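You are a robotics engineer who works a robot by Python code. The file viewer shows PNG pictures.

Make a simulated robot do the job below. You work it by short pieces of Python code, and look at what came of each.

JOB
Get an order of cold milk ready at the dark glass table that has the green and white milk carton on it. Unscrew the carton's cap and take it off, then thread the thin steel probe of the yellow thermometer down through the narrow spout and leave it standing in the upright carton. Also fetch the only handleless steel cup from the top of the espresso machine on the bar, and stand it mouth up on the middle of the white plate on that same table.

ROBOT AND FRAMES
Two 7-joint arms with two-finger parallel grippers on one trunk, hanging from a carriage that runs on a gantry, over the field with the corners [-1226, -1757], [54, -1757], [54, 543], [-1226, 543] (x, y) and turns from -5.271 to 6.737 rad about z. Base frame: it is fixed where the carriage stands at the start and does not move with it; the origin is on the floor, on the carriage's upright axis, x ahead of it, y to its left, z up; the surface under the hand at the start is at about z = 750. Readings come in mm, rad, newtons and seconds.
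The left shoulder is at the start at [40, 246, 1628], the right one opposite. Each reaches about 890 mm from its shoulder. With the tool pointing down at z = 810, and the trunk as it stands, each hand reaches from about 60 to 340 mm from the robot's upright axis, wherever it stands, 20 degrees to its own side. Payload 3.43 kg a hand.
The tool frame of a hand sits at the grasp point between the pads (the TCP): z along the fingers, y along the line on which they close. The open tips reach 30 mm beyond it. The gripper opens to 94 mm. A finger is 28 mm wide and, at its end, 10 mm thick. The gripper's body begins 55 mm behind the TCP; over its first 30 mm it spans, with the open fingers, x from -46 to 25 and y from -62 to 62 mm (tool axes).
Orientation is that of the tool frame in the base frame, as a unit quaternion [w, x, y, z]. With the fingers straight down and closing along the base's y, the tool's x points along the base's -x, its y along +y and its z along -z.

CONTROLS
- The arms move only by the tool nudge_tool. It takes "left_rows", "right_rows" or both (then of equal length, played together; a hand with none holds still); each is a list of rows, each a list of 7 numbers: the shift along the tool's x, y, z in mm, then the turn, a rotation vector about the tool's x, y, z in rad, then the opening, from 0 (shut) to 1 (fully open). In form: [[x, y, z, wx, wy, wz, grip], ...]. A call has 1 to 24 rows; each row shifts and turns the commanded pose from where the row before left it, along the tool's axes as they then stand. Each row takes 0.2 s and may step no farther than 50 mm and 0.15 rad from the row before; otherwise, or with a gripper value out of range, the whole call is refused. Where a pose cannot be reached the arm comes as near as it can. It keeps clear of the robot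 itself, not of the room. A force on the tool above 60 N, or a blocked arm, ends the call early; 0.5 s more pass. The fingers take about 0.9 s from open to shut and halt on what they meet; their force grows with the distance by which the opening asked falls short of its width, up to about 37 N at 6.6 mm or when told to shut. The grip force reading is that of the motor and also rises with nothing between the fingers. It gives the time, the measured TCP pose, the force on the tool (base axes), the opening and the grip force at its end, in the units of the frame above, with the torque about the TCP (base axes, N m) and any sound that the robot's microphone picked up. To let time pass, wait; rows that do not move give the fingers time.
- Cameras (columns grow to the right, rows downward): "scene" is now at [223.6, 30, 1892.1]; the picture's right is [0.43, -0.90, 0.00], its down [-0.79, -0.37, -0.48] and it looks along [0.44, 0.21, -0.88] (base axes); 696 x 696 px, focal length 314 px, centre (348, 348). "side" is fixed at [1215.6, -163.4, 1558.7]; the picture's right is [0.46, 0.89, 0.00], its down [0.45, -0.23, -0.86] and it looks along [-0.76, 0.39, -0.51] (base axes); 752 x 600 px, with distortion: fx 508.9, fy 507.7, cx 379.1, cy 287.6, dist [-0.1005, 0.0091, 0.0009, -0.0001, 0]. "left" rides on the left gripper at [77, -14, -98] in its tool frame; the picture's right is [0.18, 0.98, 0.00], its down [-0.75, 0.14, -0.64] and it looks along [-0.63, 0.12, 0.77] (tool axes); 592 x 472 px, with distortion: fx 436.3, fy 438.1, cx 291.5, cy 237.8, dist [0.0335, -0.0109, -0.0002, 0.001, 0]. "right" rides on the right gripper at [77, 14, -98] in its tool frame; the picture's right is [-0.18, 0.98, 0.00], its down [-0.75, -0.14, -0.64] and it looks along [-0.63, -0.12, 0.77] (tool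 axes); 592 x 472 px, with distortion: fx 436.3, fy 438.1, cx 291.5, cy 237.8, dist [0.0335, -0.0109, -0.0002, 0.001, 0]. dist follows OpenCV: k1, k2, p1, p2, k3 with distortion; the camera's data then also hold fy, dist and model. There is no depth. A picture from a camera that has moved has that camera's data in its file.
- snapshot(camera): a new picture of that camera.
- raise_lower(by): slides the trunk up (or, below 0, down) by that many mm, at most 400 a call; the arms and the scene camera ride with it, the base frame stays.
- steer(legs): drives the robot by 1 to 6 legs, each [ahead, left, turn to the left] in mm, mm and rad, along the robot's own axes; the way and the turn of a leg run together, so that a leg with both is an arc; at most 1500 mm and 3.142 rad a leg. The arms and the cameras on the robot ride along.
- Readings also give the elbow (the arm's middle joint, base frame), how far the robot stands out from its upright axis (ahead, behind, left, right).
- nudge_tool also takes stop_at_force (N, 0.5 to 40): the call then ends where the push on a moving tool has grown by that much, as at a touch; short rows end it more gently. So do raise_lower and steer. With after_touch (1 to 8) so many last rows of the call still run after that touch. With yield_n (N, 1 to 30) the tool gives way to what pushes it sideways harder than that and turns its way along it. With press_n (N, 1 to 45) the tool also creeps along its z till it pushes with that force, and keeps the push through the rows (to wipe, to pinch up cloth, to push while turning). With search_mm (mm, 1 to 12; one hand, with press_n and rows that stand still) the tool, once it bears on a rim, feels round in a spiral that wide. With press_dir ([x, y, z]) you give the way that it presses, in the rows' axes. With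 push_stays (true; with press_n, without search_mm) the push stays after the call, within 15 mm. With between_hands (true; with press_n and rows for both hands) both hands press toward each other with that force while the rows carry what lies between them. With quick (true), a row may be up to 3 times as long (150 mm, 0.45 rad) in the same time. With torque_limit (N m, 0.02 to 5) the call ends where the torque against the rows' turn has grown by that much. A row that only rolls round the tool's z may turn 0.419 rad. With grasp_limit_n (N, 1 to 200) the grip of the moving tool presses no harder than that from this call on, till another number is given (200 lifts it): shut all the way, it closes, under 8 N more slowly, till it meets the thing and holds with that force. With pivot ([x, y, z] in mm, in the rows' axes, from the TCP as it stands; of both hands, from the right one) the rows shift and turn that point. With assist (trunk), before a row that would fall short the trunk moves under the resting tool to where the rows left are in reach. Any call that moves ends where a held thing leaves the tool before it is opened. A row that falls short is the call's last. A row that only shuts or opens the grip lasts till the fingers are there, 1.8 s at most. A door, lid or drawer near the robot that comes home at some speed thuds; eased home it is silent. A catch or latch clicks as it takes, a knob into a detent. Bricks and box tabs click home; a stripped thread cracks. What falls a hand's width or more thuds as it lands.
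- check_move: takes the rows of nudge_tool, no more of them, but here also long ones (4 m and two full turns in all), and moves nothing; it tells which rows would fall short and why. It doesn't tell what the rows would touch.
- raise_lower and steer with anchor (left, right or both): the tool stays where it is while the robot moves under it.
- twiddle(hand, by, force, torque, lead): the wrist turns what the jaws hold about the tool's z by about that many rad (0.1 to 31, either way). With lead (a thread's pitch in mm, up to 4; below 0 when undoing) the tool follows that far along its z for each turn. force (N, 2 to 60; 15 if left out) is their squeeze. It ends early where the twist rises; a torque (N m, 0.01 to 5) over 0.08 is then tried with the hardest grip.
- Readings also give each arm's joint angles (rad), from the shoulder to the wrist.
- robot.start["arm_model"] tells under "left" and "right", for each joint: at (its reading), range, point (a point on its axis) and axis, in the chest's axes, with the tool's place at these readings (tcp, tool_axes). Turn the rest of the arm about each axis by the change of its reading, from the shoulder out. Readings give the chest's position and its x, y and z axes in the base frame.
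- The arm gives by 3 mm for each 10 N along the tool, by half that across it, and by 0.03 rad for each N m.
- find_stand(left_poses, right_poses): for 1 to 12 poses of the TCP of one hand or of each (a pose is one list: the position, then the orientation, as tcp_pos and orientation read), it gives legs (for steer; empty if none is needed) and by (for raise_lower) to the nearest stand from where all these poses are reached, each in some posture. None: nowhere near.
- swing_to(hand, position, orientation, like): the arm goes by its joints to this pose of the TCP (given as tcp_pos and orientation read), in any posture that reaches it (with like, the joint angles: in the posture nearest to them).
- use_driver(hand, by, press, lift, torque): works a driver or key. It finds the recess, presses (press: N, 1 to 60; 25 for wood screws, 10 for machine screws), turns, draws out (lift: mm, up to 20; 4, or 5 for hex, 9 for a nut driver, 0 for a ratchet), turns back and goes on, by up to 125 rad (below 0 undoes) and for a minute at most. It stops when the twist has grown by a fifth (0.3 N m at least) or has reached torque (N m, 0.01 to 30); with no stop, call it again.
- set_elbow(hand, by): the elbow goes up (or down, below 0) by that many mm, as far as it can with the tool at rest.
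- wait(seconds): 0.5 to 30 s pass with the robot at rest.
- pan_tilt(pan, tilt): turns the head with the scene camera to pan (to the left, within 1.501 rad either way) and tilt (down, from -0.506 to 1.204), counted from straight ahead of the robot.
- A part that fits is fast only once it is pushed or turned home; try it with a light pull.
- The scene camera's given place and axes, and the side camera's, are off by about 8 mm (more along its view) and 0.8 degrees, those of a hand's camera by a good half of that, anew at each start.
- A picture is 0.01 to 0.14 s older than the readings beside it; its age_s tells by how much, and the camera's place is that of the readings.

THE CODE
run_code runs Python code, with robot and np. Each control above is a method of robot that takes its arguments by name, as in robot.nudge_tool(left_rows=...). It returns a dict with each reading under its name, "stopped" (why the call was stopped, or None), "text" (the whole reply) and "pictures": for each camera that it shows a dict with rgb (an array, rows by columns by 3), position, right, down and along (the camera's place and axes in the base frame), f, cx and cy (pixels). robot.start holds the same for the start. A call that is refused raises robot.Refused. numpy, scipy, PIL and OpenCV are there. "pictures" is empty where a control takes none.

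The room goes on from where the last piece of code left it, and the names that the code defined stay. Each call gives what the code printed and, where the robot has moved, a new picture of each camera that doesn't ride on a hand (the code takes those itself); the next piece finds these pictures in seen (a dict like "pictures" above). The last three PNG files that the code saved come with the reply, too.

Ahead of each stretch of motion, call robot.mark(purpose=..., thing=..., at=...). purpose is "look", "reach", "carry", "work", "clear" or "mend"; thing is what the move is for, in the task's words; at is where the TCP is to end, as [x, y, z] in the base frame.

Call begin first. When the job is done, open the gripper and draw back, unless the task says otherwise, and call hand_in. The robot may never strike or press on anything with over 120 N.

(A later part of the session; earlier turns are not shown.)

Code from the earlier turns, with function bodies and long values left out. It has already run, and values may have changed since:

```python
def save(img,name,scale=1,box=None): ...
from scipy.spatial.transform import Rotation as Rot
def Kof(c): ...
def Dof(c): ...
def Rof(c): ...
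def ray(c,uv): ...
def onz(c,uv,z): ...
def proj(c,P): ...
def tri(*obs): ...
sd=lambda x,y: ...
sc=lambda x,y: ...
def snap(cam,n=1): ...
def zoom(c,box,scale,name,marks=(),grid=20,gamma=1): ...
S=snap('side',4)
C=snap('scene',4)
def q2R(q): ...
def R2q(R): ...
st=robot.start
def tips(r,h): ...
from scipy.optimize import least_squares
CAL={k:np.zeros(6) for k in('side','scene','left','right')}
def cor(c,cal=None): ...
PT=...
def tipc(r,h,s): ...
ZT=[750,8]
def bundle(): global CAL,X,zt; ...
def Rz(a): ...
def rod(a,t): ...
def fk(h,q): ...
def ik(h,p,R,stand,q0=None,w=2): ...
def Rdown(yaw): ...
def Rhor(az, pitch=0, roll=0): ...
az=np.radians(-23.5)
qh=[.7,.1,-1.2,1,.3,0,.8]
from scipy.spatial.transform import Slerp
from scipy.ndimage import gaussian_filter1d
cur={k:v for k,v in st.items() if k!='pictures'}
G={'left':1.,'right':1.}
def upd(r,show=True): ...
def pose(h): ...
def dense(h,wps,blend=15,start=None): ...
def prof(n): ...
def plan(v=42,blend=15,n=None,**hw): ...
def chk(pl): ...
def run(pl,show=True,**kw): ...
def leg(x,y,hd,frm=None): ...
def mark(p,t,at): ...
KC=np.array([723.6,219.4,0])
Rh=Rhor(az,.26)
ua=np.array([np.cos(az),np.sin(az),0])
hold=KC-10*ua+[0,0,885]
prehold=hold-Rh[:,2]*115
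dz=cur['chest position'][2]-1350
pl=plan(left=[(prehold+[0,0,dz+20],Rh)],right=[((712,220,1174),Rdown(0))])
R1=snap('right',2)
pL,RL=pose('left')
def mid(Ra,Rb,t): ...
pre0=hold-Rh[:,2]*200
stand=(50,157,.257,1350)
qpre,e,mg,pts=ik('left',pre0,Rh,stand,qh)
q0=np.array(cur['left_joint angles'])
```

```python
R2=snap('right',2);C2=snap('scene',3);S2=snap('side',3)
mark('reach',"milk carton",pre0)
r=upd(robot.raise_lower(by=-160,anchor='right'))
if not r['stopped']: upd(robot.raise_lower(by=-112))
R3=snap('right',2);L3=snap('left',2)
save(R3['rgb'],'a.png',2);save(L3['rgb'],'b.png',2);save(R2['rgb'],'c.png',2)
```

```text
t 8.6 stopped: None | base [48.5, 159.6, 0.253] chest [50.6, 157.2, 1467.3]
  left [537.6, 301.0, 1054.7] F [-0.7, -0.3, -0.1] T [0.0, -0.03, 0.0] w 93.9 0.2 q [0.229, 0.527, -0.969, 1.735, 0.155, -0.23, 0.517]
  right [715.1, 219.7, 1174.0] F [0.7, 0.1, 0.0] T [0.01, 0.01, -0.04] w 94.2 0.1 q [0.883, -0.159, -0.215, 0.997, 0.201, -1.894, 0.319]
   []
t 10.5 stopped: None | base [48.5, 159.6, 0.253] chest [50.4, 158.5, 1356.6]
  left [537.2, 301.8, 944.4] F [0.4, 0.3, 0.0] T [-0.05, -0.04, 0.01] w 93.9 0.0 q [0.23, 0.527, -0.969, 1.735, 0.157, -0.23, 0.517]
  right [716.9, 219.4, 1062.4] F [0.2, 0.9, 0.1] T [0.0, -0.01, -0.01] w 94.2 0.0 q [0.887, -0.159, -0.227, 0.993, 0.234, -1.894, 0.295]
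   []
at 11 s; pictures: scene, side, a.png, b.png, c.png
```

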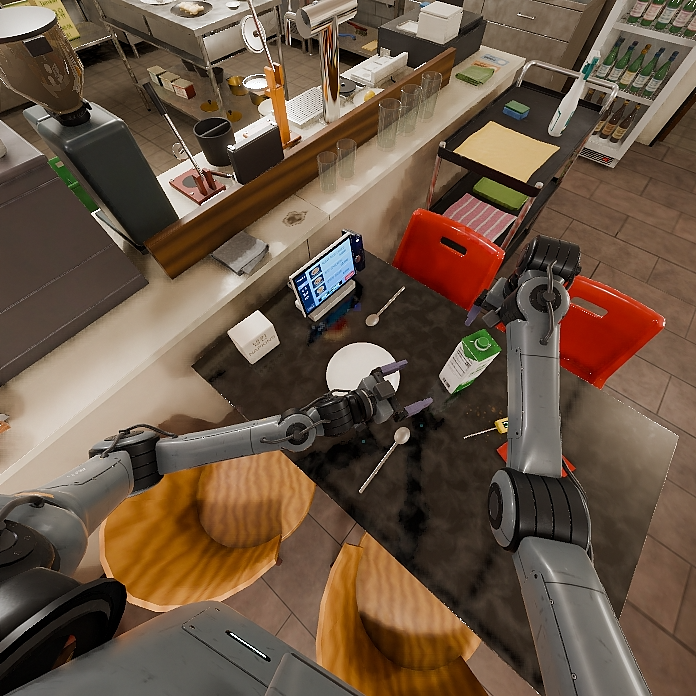

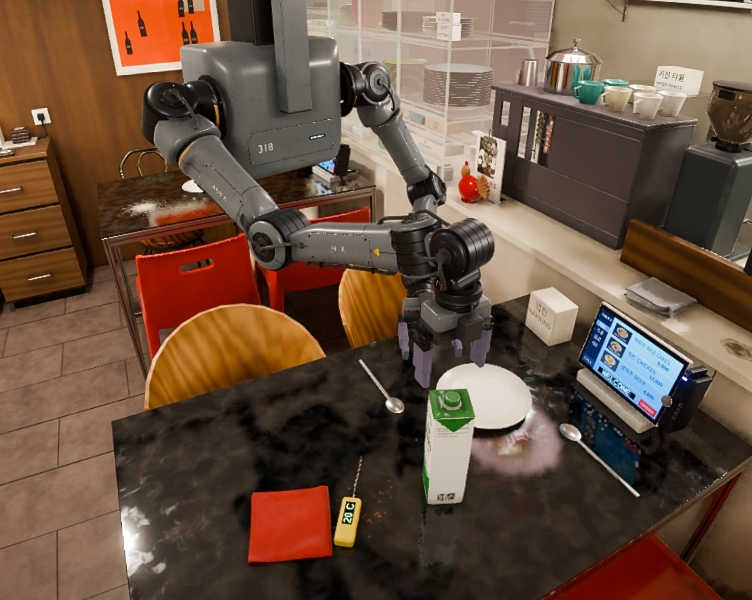

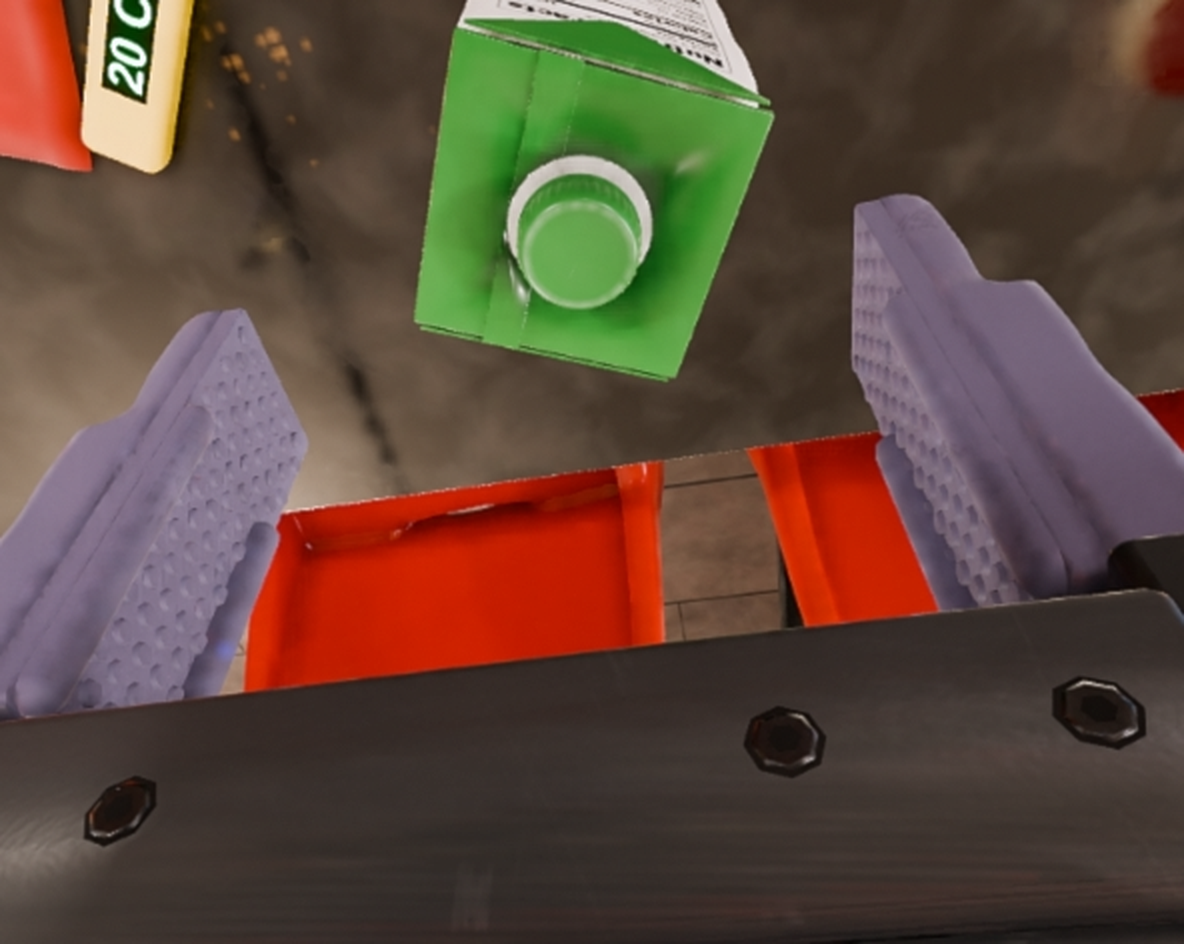

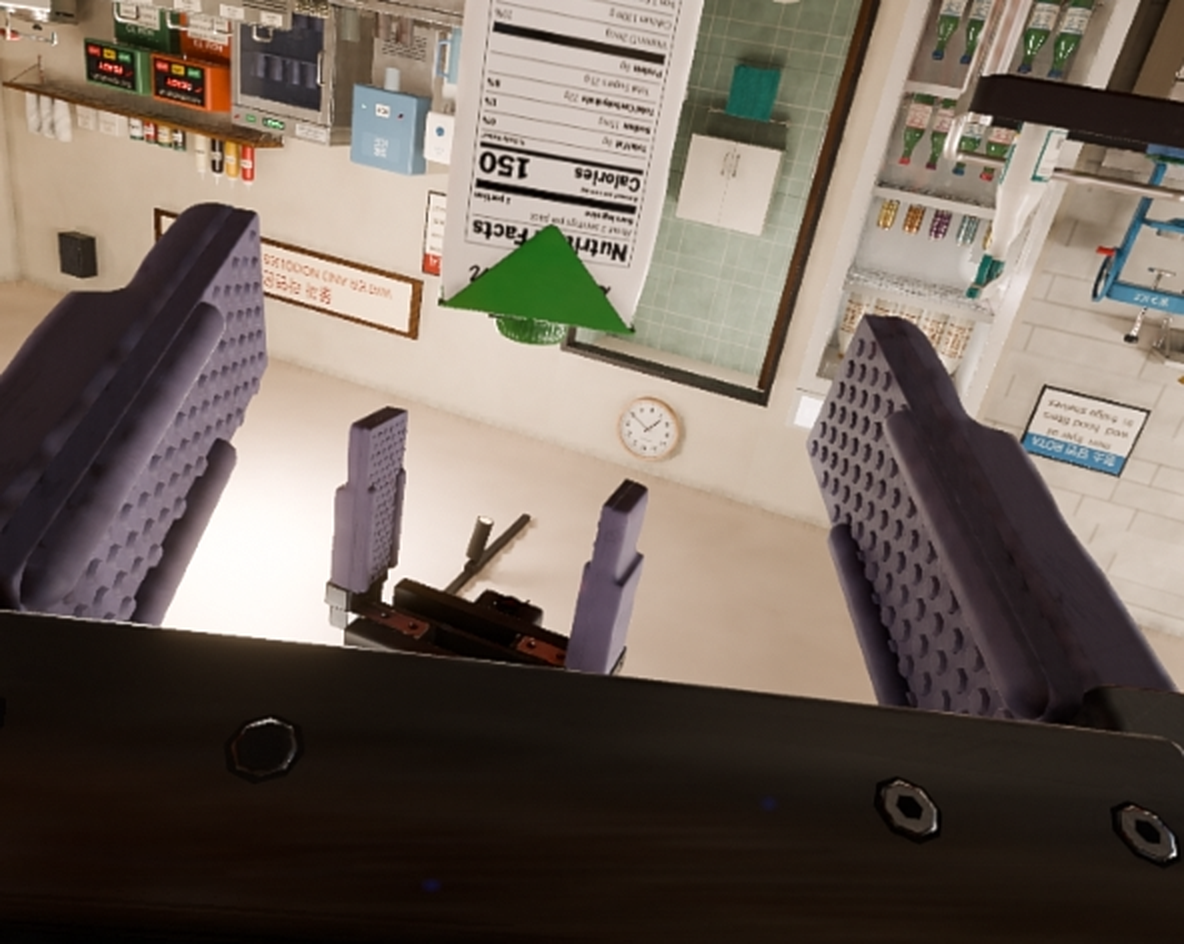

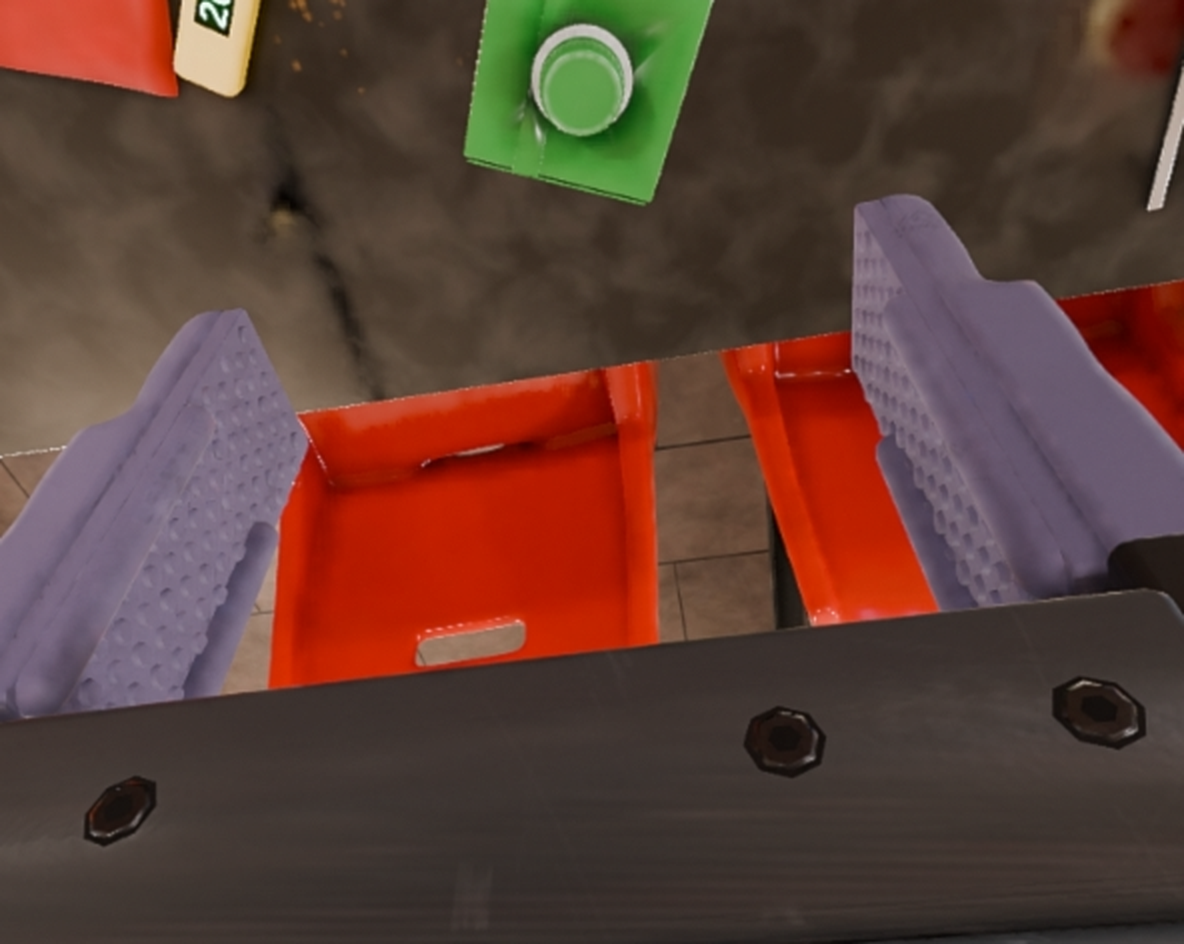

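```python
h2=lambda x,y:(x/2-.5,y/2-.5)
for c,d in [(R1,dict(kt1=(539,274),kt2=(687,349),kt3=(604,465),kt4=(468,406),cap=(574,397),kb2=(554,96),d1=(254,82),d2=(283,101),d3=(249,165),d4=(220,149),c4=(374,107),c5=(391,74),c6=(438,48),nB=(182,193),s2b=(1090,230))),
 (R2,dict(kt3=(650,205),kt4=(464,158),cap=(582,93),d3=(224,36),d4=(195,22),nB=(177,97),s2e=(1155,209))),
 (R3,dict(kt1=(457,26),kt2=(774,112),kt3=(674,381),kt4=(415,325),cap=(581,253),d3=(144,104),d4=(101,92),nB=(91,171))),
 (L3,dict(kt1=(439,304),kt2=(636,333)))]:
    for n,uv in d.items(): PT[n][0].append((c,h2(*uv)))
r3=dict(cur)
# finger observations: cam, uv, reading, hand, side, x-sign, outward offset, sigma
FO=[(S,(187,321),st,'right',-1,0,5,1.5),(S,(257.3,303.3),st,'right',1,0,5,1.5),(S,(456,206.3),st,'left',-1,0,5,1.5),(S,(498,198.8),st,'left',1,0,5,1.5),
(C,(425.3,392.5),st,'right',1,0,5,2),(C,(250,355),st,'left',-1,0,5,2),
(L3,h2(380,416),r3,'right',-1,0,5,1.5),(L3,h2(626,496),r3,'right',1,0,5,1.5),
(R3,h2(856,205),r3,'right',1,1,0,2),(R3,h2(853,358),r3,'right',1,-1,0,2),(R3,h2(243,310),r3,'right',-1,1,0,2),(R3,h2(308,440),r3,'right',-1,-1,0,2),
(L3,h2(258,212),r3,'left',-1,1,0,2),(L3,h2(268,362),r3,'left',-1,-1,0,2),(L3,h2(866,315),r3,'left',1,1,0,2),(L3,h2(807,447),r3,'left',1,-1,0,2)]
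def bundle(show=True):
    global CAL,X,zt,FG
    names=list(PT); cams=list(CAL)
    x0=np.concatenate([np.concatenate([CAL[k] for k in cams]),[ZT[0],13,0,30]]+[tri(*[(cor(c),uv) for c,uv in PT[n][0]])[0] for n in names])
    def f(x,v=False):
        cal={k:x[6*i:6*i+6] for i,k in enumerate(cams)}; res=[]; cache={}
        def cc(c):
            if id(c) not in cache: cache[id(c)]=cor(c,cal)
            return cache[id(c)]
        for k in cams:
            s=1 if k in('side','scene') else .6
            res+=list(cal[k]/(s*np.array([5,5,9,.009,.009,.009])))
        res.append((x[24]-ZT[0])/ZT[1]); res+=list((x[25:28]-[13,0,30])/[2,2,2])
        for j,n in enumerate(names):
            p=x[28+3*j:31+3*j]; obs,ont,sg=PT[n]
            for c,uv in obs:
                e=(proj(cc(c),p)-uv); res+=list(e/sg/(1.5 if c['name'] in('left','right') else 1))
                if v and np.abs(e).max()>2: print('  off',n,c['name'],e)
            if ont: res.append((p[2]-x[24])/.7)
        for c,uv,r,h,s,sx,o,sg in FO:
            p=np.array(r[h+'_tcp_pos'])+q2R(r[h+'_orientation'])@np.array([sx*x[25],s*(r[h+'_grip_width']/2+o+x[26]),x[27]])
            e=proj(cc(c),p)-uv; res+=list(e/sg)
            if v: print('  f',c['name'],h,s,e)
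        return np.array(res)
    s=least_squares(f,x0,x_scale='jac',loss='soft_l1',f_scale=2); f(s.x,show)
    CAL={k:s.x[6*i:6*i+6] for i,k in enumerate(cams)}; zt=s.x[24];FG=s.x[25:28]
    X={n:s.x[28+3*j:31+3*j] for j,n in enumerate(names)}
    print('rms',np.sqrt(np.mean(s.fun**2)),'max',np.abs(s.fun).max(),'zt',zt,'finger',FG)
    for k in cams: print(k,CAL[k][:3],np.degrees(CAL[k][3:]))
bundle()
for n in ['kt1','kt2','kt3','kt4','cap','d1','d2','d3','d4','tip','nA','nB']: print(n,X[n].round(1))
zoom(R3,(240,65,340,165),9,'a.png',grid=10)
```

```text
f side right -1 [-0.026 -1.165]
  f side right 1 [-0.03  -1.388]
  f side left -1 [-1.403  0.515]
  f side left 1 [-1.673 -0.486]
  f scene right 1 [-0.565 -2.227]
  f scene left -1 [-0.889 -0.486]
  f left right -1 [ 0.161 -1.142]
  f left right 1 [ 0.756 -1.602]
  f right right 1 [-0.462 -0.552]
  f right right 1 [-0.156 -0.019]
  f right right -1 [0.81  0.445]
  f right right -1 [0.577 1.003]
  f left left -1 [0.066 0.487]
  f left left -1 [-0.233  1.137]
  f left left 1 [0.279 0.46 ]
  f left left 1 [ 0.883 -0.979]
rms 0.4674208632480909 max 2.3123275078930874 zt 753.0042872254288 finger [13.485  1.102 29.231]
side [ 1.558 -0.491 -3.967] [ 0.129  0.135 -0.14 ]
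scene [-0.652  4.212 -4.349] [ 0.918 -0.14  -0.242]
left [4.402 1.19  2.096] [ 0.189 -0.05  -0.157]
right [3.464 3.709 2.919] [-0.144  0.032  0.059]
kt1 [681.9 205.4 972.3]
kt2 [709.2 265.1 972.1]
kt3 [770.2 237.3 973.4]
kt4 [743.2 177.6 972.9]
cap [725.6 221.6 987. ]
d1 [681.7  43.8 773. ]
d2 [690.9  57.9 772.8]
d3 [728.2  32.3 772.4]
d4 [719.7  18.3 772.9]
tip [594.6 114.6 766.2]
nA [623.3  31.1 756.9]
nB [755.5 -16.5 754.3]
at 11 s; pictures: a.png
```

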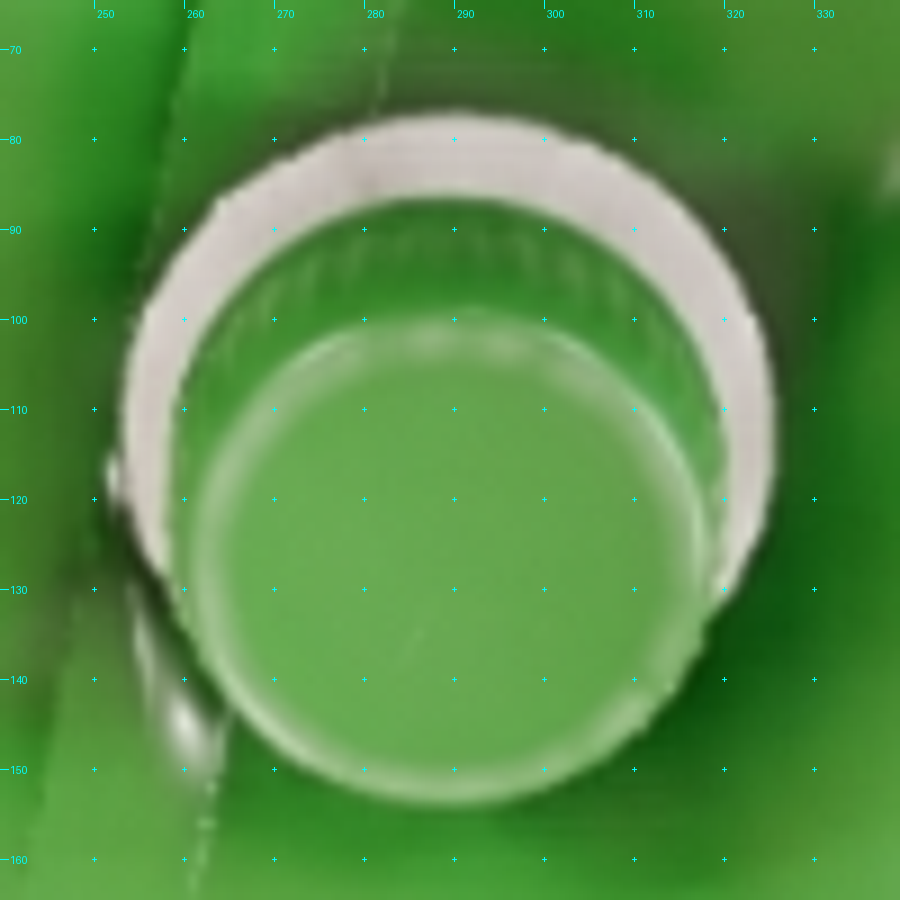

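```python
az=np.radians(-24.5);KC=np.array([726.1,221.4,0]); Rh=Rhor(az,.26); ua=np.array([np.cos(az),np.sin(az),0])
hold=KC-12*ua+[0,0,885]
pl=plan(left=[(hold-Rh[:,2]*90,Rh),(hold,Rh)],v=35); c=robot.check_move(**pl)['text'];print(c)
if 'short' not in c:
    mark('reach','milk carton',hold)
    r=run(pl)
    if not r['stopped']:
        L4=snap('left');save(L4['rgb'],'b.png',1.5)
        R4=snap('right');save(R4['rgb'],'a.png',1.5)
        print(pose('left')[1].T@(hold-pose('left')[0]))
```

```text
every row is in reach
t 13.3 stopped: None | base [48.5, 159.6, 0.253] chest [50.4, 158.3, 1356.6]
  left [715.2, 225.1, 884.9] F [-0.3, 0.5, 0.3] T [-0.01, 0.0, 0.03] w 93.9 0.0 q [0.628, -0.065, -0.965, 0.691, 0.052, 0.122, 0.517]
  right [716.7, 219.1, 1061.9] F [0.2, 0.3, -0.1] T [-0.03, 0.0, 0.01] w 94.2 0.0 q [0.885, -0.159, -0.227, 0.993, 0.234, -1.894, 0.293]
   ["left joints allow a turn about the tool's z of: [5.061, -1.745]"]
[ 0.037  1.153 -0.554]
at 13 s; pictures: scene, side, b.png, a.png
```

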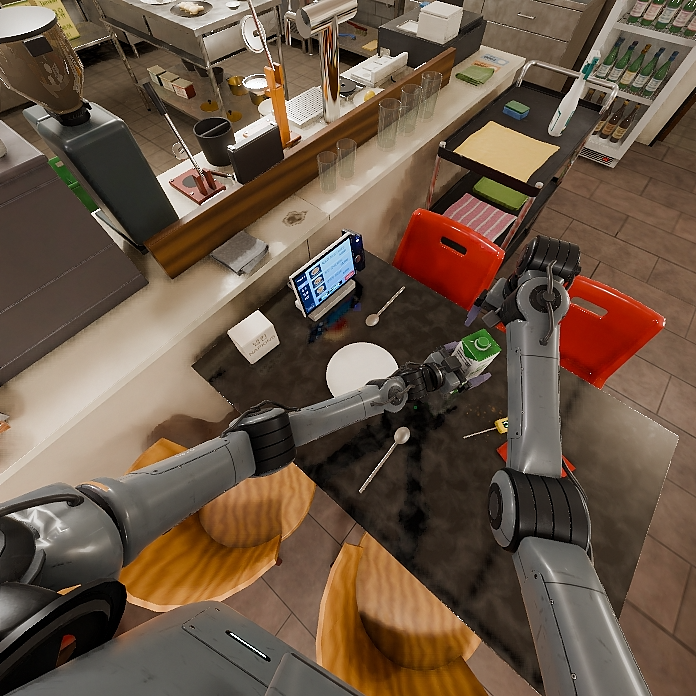

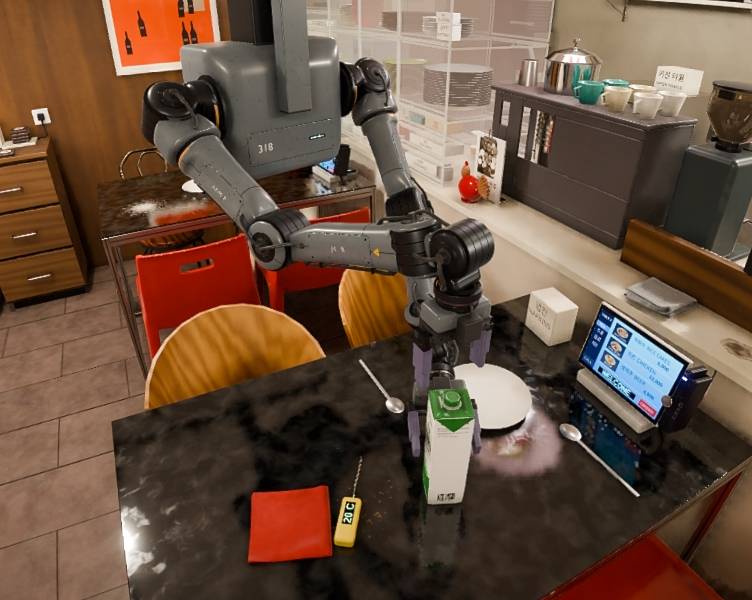

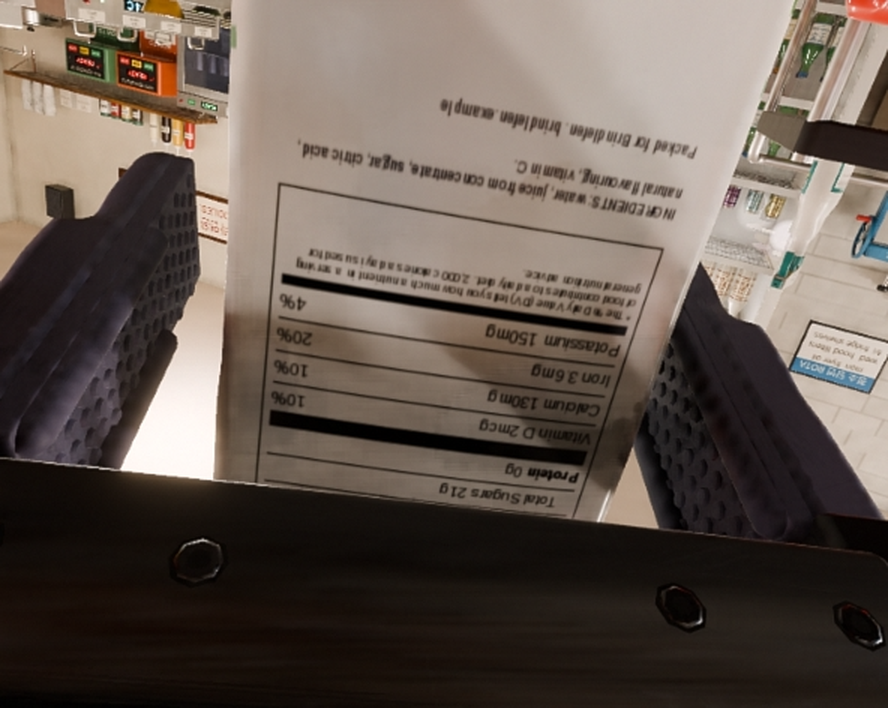

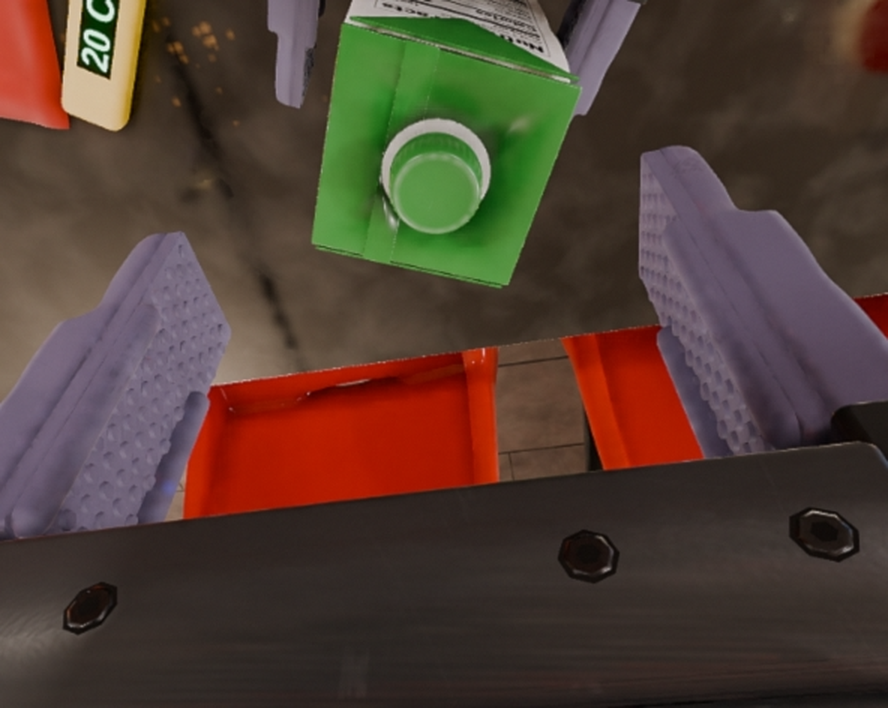

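```python
def onplane(c,uv,p0,n):
    o,d=ray(c,uv); return o+d*np.dot(np.array(p0)-o,n)/np.dot(d,n)
pL,RL=pose('left')
e=[RL.T@(onplane(cor(L4),(u/1.5-.5,v/1.5-.5),KC-33*ua,ua)-pL) for u,v in [(229,150),(738,170),(222,350),(650,385)]];print(np.array(e))
dy=float(np.clip(np.mean(np.array(e)[:,1]),-2,2))
upd(robot.nudge_tool(left_rows=[[0,dy,0,0,0,0,.85],[0,0,0,0,0,0,0]],grasp_limit_n=22));G['left']=0
R5=snap('right',2);zoom(R5,(240,65,340,165),9,'a.png',[proj(cor(R5),X['cap'])],grid=10)
```

```text
[[ 35.153 -30.982 -12.986]
 [ 43.798  37.736 -10.589]
 [  6.84  -30.842 -20.52 ]
 [ 10.822  36.215 -19.366]]
t 14.7 stopped: None | base [48.5, 159.6, 0.253] chest [50.3, 158.5, 1356.5]
  left [716.0, 226.3, 883.8] F [0.7, 0.8, -0.4] T [-0.03, 0.01, 0.03] w 72.0 19.3 q [0.632, -0.063, -0.963, 0.684, 0.051, 0.127, 0.518]
  right [716.7, 219.3, 1061.9] F [-0.4, 0.7, -0.2] T [-0.01, -0.01, 0.01] w 94.2 0.1 q [0.885, -0.159, -0.227, 0.993, 0.234, -1.894, 0.293]
   ["left joints allow a turn about the tool's z of: [5.061, -1.92]"]
at 15 s; pictures: scene, side, a.png
```

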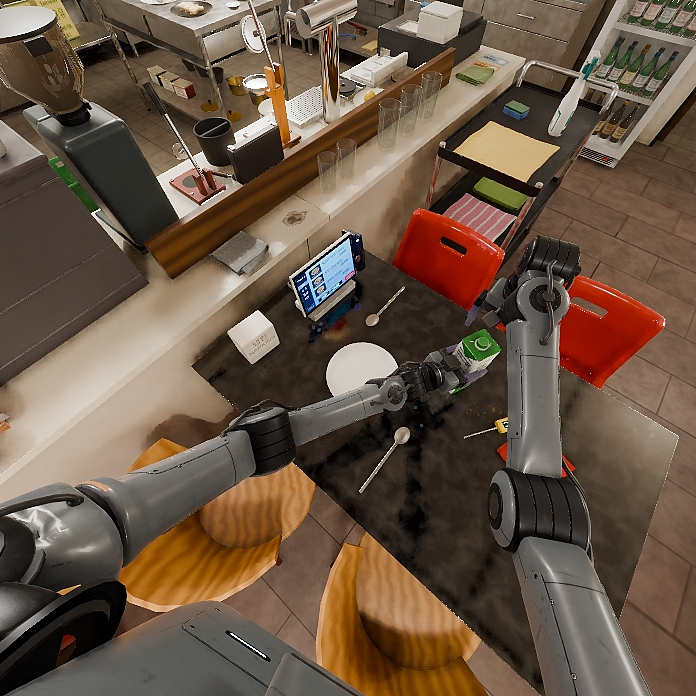

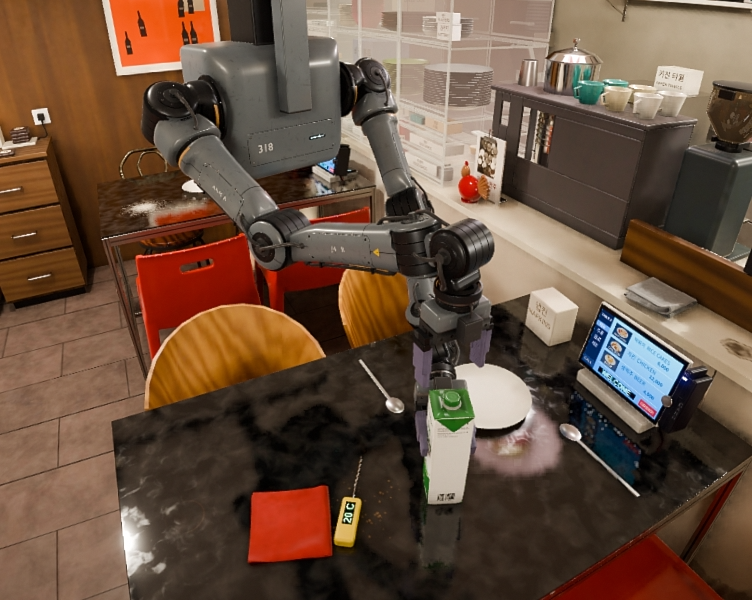

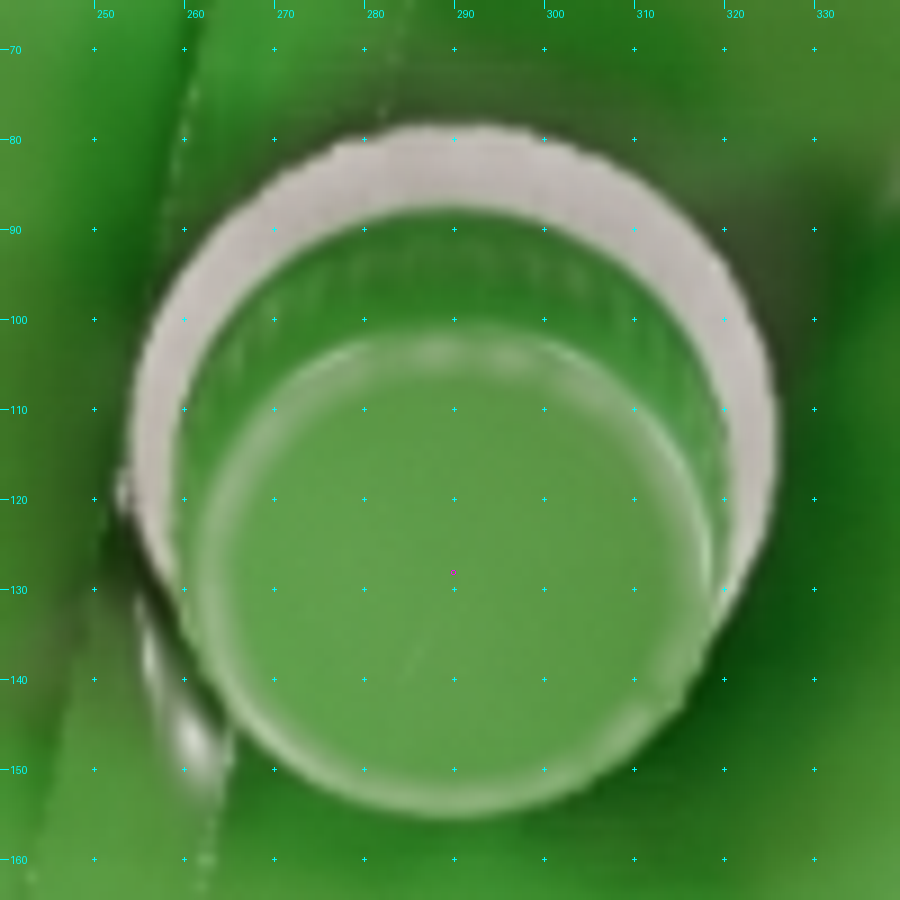

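```python
capxy=np.array([725.8,221.6,0])
tgt=capxy+[0,0,1006.5]
mark('reach',"carton's cap",tgt)
run(plan(right=[(tgt+[0,0,25],Rdown(0),.55),(tgt,None,.45)],v=16,blend=8))
R6=snap('right',2);S6=snap('side',3)
zoom(R6,(160,100,420,320),4,'a.png',[proj(cor(R6),X['cap'])]);zoom(S6,(400,340,500,440),8,'b.png',gamma=.8)
print(pose('right'))
```

```text
t 16.8 stopped: None | base [48.5, 159.6, 0.253] chest [50.3, 158.5, 1356.6]
  left [716.0, 226.3, 883.8] F [0.7, 0.6, 0.2] T [-0.02, -0.02, 0.03] w 71.9 19.3 q [0.632, -0.065, -0.963, 0.684, 0.051, 0.127, 0.518]
  right [723.6, 222.5, 1007.1] F [-0.7, 0.3, 0.1] T [0.0, 0.02, 0.02] w 43.7 0.0 q [0.887, -0.176, -0.183, 0.833, 0.222, -1.737, 0.29]
   ["right joints allow a turn about the tool's z of: [3.491, -4.363]"]
(array([ 723.6,  222.5, 1007.1]), array([[-1.   ,  0.002, -0.004],
       [ 0.002,  1.   ,  0.002],
       [ 0.004,  0.002, -1.   ]]))
at 17 s; pictures: scene, side, a.png, b.png
```

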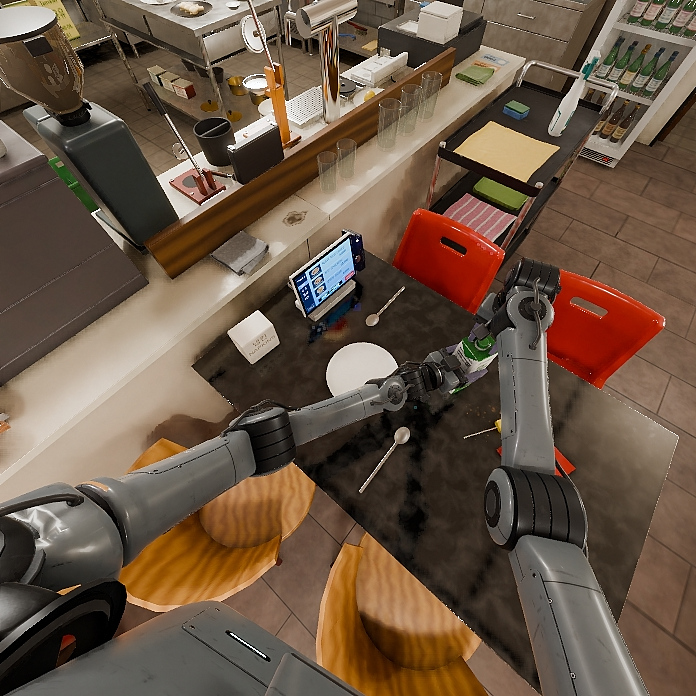

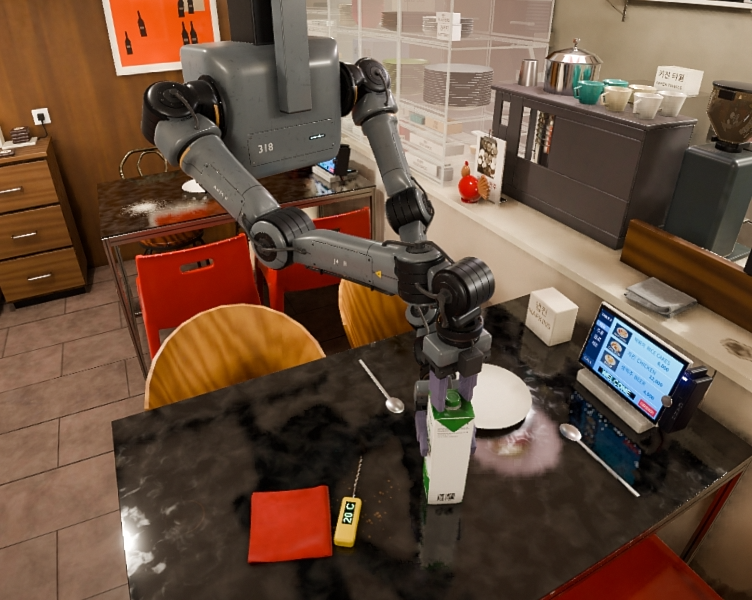

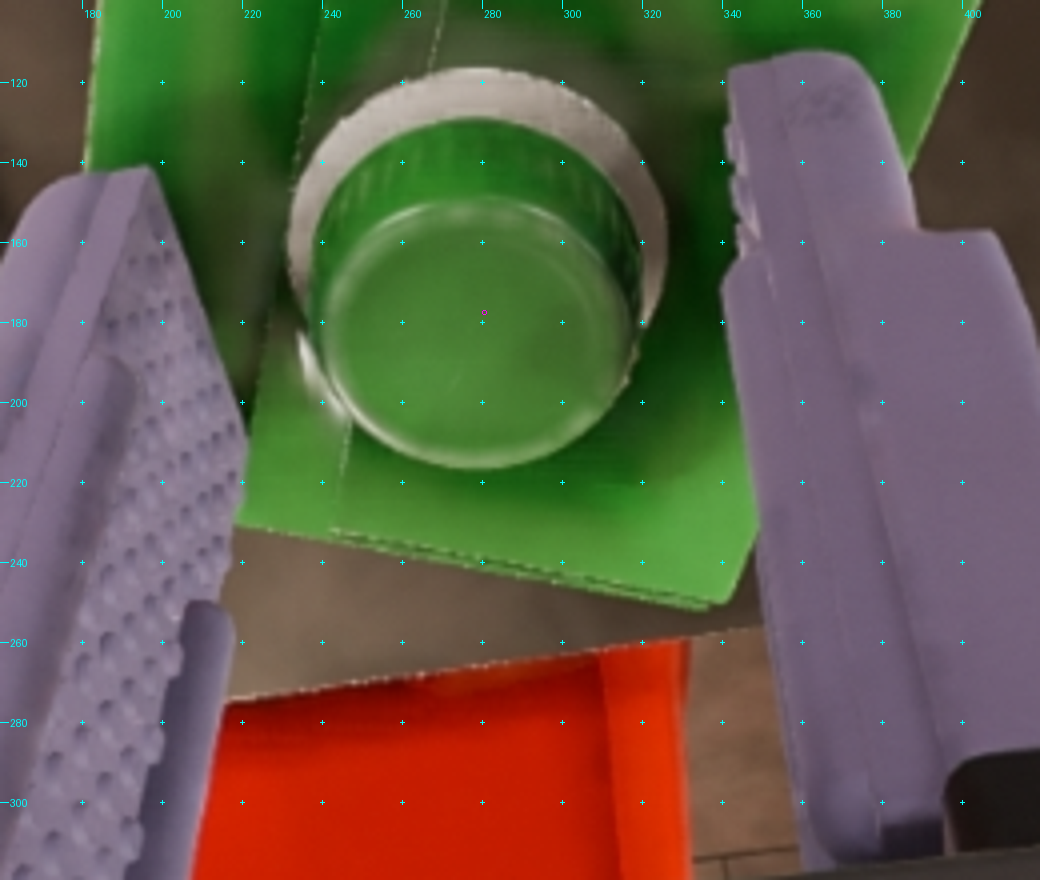

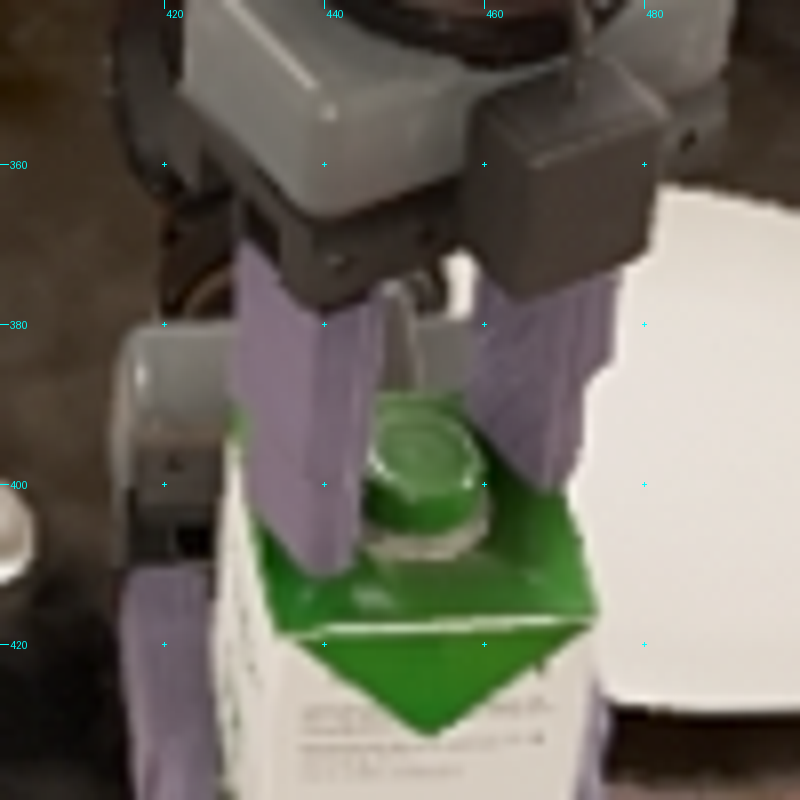

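```python
upd(robot.nudge_tool(right_rows=[[-.3,.9,0,0,0,0,.38],[0,0,0,0,0,0,0]]));G['right']=0
capgrasp=pose('right')
if 22<cur['right_grip_width']<29.5:
    mark('work',"carton's cap",capgrasp[0]+[0,0,4])
    r=upd(robot.twiddle(hand='right',by=-9,force=30,torque=1.2,lead=-3))
R7=snap('right',2);S7=snap('side',3)
save(R7['rgb'],'a.png',2);zoom(S7,(400,340,500,440),8,'b.png',gamma=.8)
```

```text
t 17.8 stopped: None | base [48.5, 159.6, 0.253] chest [50.4, 158.5, 1356.6]
  left [716.0, 226.3, 883.8] F [0.3, 1.3, 0.0] T [0.02, 0.0, -0.03] w 71.9 18.9 q [0.632, -0.065, -0.963, 0.684, 0.051, 0.127, 0.518]
  right [724.3, 223.1, 1005.5] F [1.0, 0.5, -0.2] T [0.01, -0.01, 0.0] w 26.3 37.0 q [0.89, -0.178, -0.182, 0.826, 0.222, -1.733, 0.29]
   ["right joints allow a turn about the tool's z of: [3.491, -4.363]"]
t 31.0 stopped: it has come off its thread and is still held | base [48.5, 159.6, 0.253] chest [50.3, 158.5, 1356.2]
  left [715.9, 226.2, 883.8] F [0.5, -0.1, 0.7] T [0.06, 0.09, -0.03] w 71.9 19.4 q [0.632, -0.061, -0.963, 0.689, 0.049, 0.12, 0.518]
  right [722.3, 221.8, 1014.3] F [0.6, -0.1, -0.3] T [-0.03, -0.02, 0.0] w 26.3 28.6 q [1.239, -0.079, -0.251, 0.258, -1.162, -1.346, -2.454]
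   ['fingers rolled: -7.156', 'strokes: 3']
at 31 s; pictures: scene, side, a.png, b.png
```

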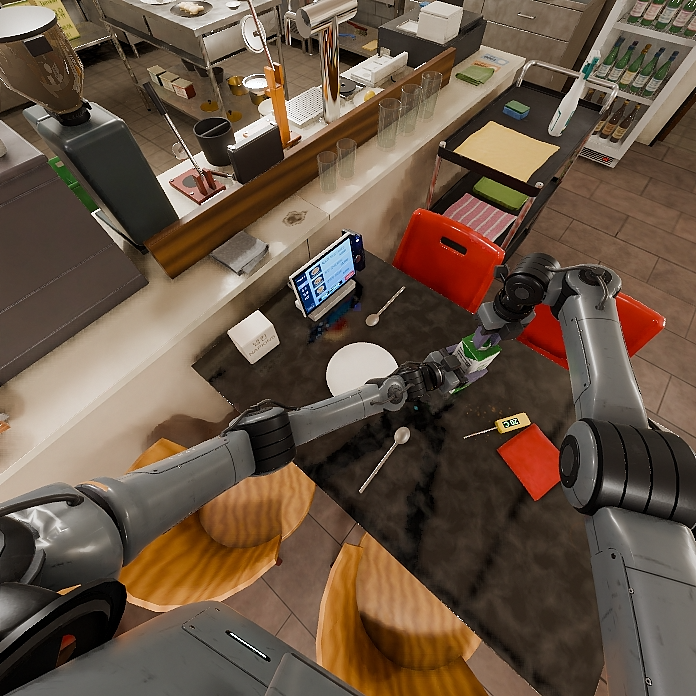

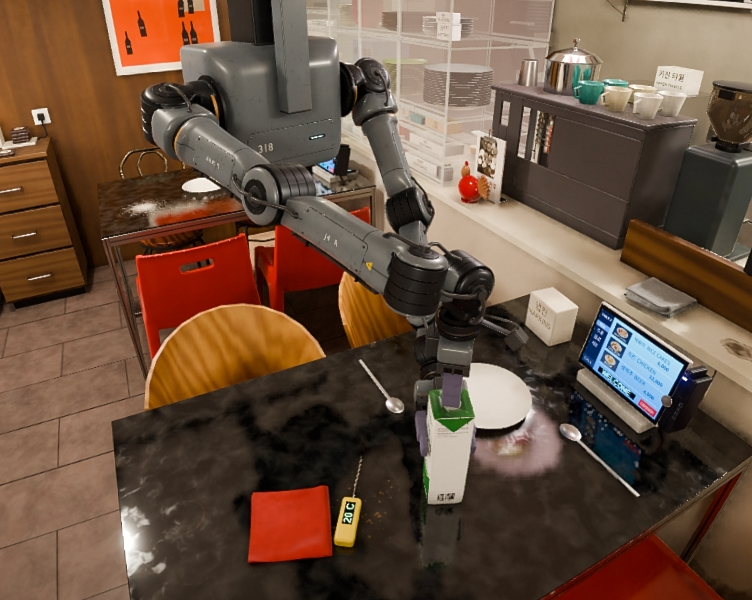

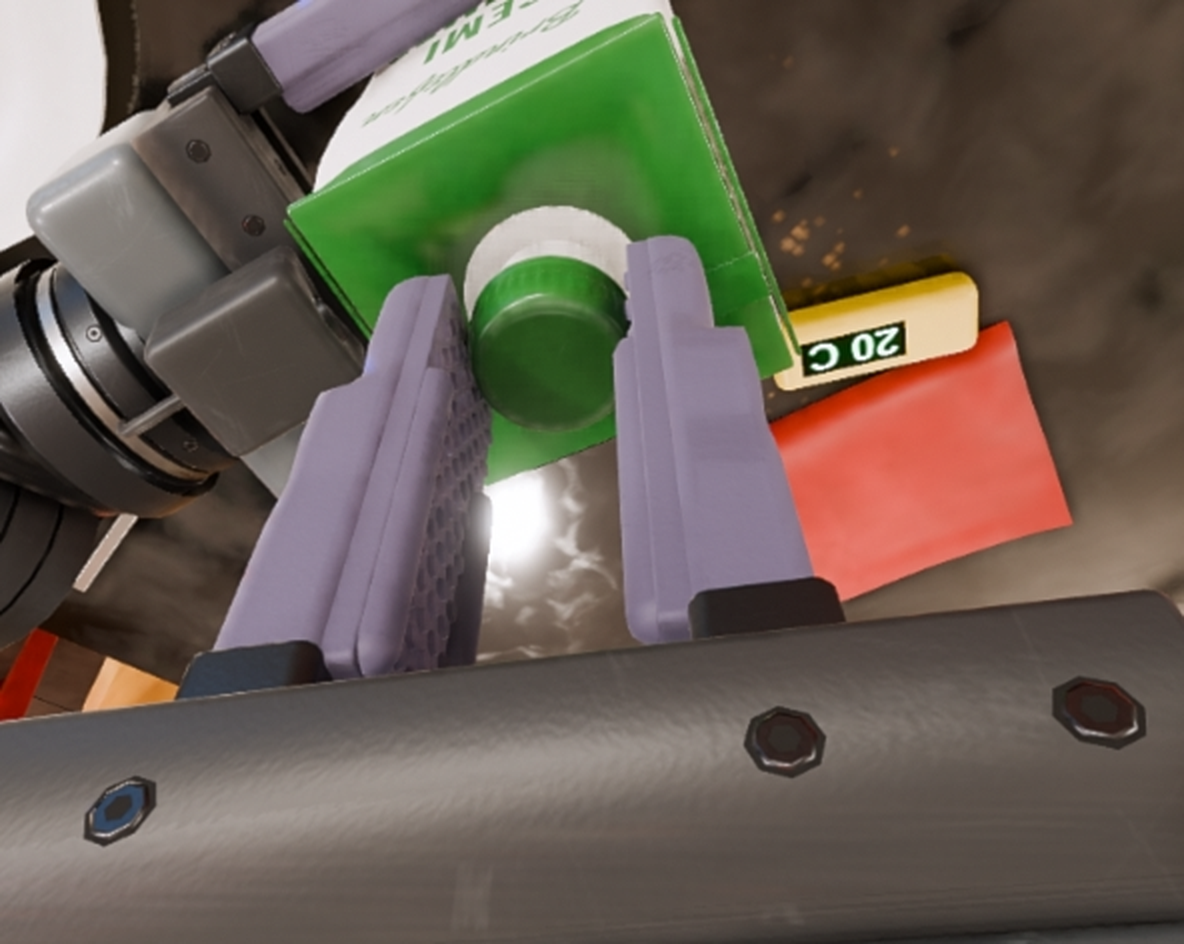

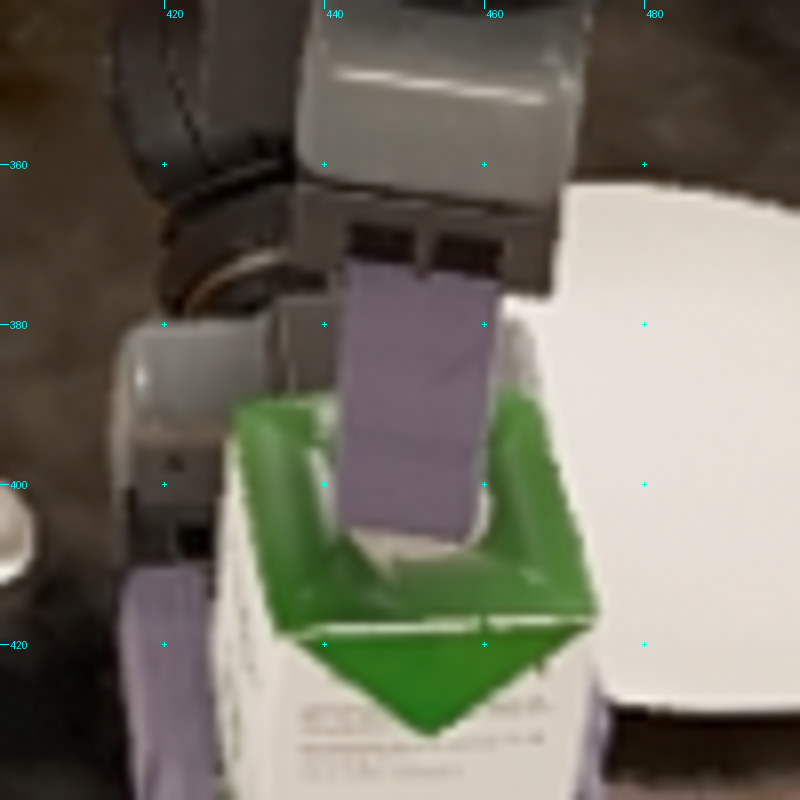

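```python
def yawof(R): return np.arctan2(-R[1,0],-R[0,0])
pR,RR=pose('right');y0=yawof(RR)%(2*np.pi);print(y0,RR[:,2])
pl=plan(right=[(pR+[0,0,18],None),(pR+[-12,-15,48],Rdown(y0-.45))],v=32,blend=4)
c=robot.check_move(**pl)['text'];print(c,np.array(pl['right_rows']))
if 'short' not in c:
    mark('carry',"carton's cap",(545,55,784))
    run(pl)
R8=snap('right',2);S8=snap('side',3)
save(R8['rgb'],'a.png',2);zoom(S8,(400,340,500,440),8,'b.png',gamma=.8)
```

```text
4.021530599575444 [ 0.013  0.001 -1.   ]
every row is in reach [[  0.078   0.076  -8.663   0.      0.      0.      0.   ]
 [ -1.386   0.126 -11.681   0.001  -0.001   0.035   0.   ]
 [ -3.427   0.221  -5.462   0.001  -0.002   0.081   0.   ]
 [ -3.409   0.493  -5.454   0.001  -0.002   0.081   0.   ]
 [ -3.368   0.763  -5.448   0.001  -0.002   0.081   0.   ]
 [ -3.306   1.029  -5.443   0.001  -0.002   0.081   0.   ]
 [ -2.492   0.996  -4.204   0.001  -0.002   0.063   0.   ]
 [ -1.005   0.474  -1.737   0.     -0.001   0.026   0.   ]]
t 33.1 stopped: None | base [48.5, 159.6, 0.253] chest [50.3, 158.5, 1356.5]
  left [715.9, 226.2, 883.8] F [0.8, 0.1, -0.2] T [0.01, 0.05, -0.02] w 71.9 19.0 q [0.632, -0.063, -0.963, 0.686, 0.049, 0.124, 0.518]
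  right [710.6, 207.6, 1062.8] F [0.9, -0.8, 0.2] T [0.0, -0.02, -0.02] w 26.1 36.4 q [1.196, -0.119, 0.182, 0.401, -1.463, -1.787, -1.812]
   ["right joints allow a turn about the tool's z of: [1.571, -1.047]"]
at 33 s; pictures: scene, side, a.png, b.png
```

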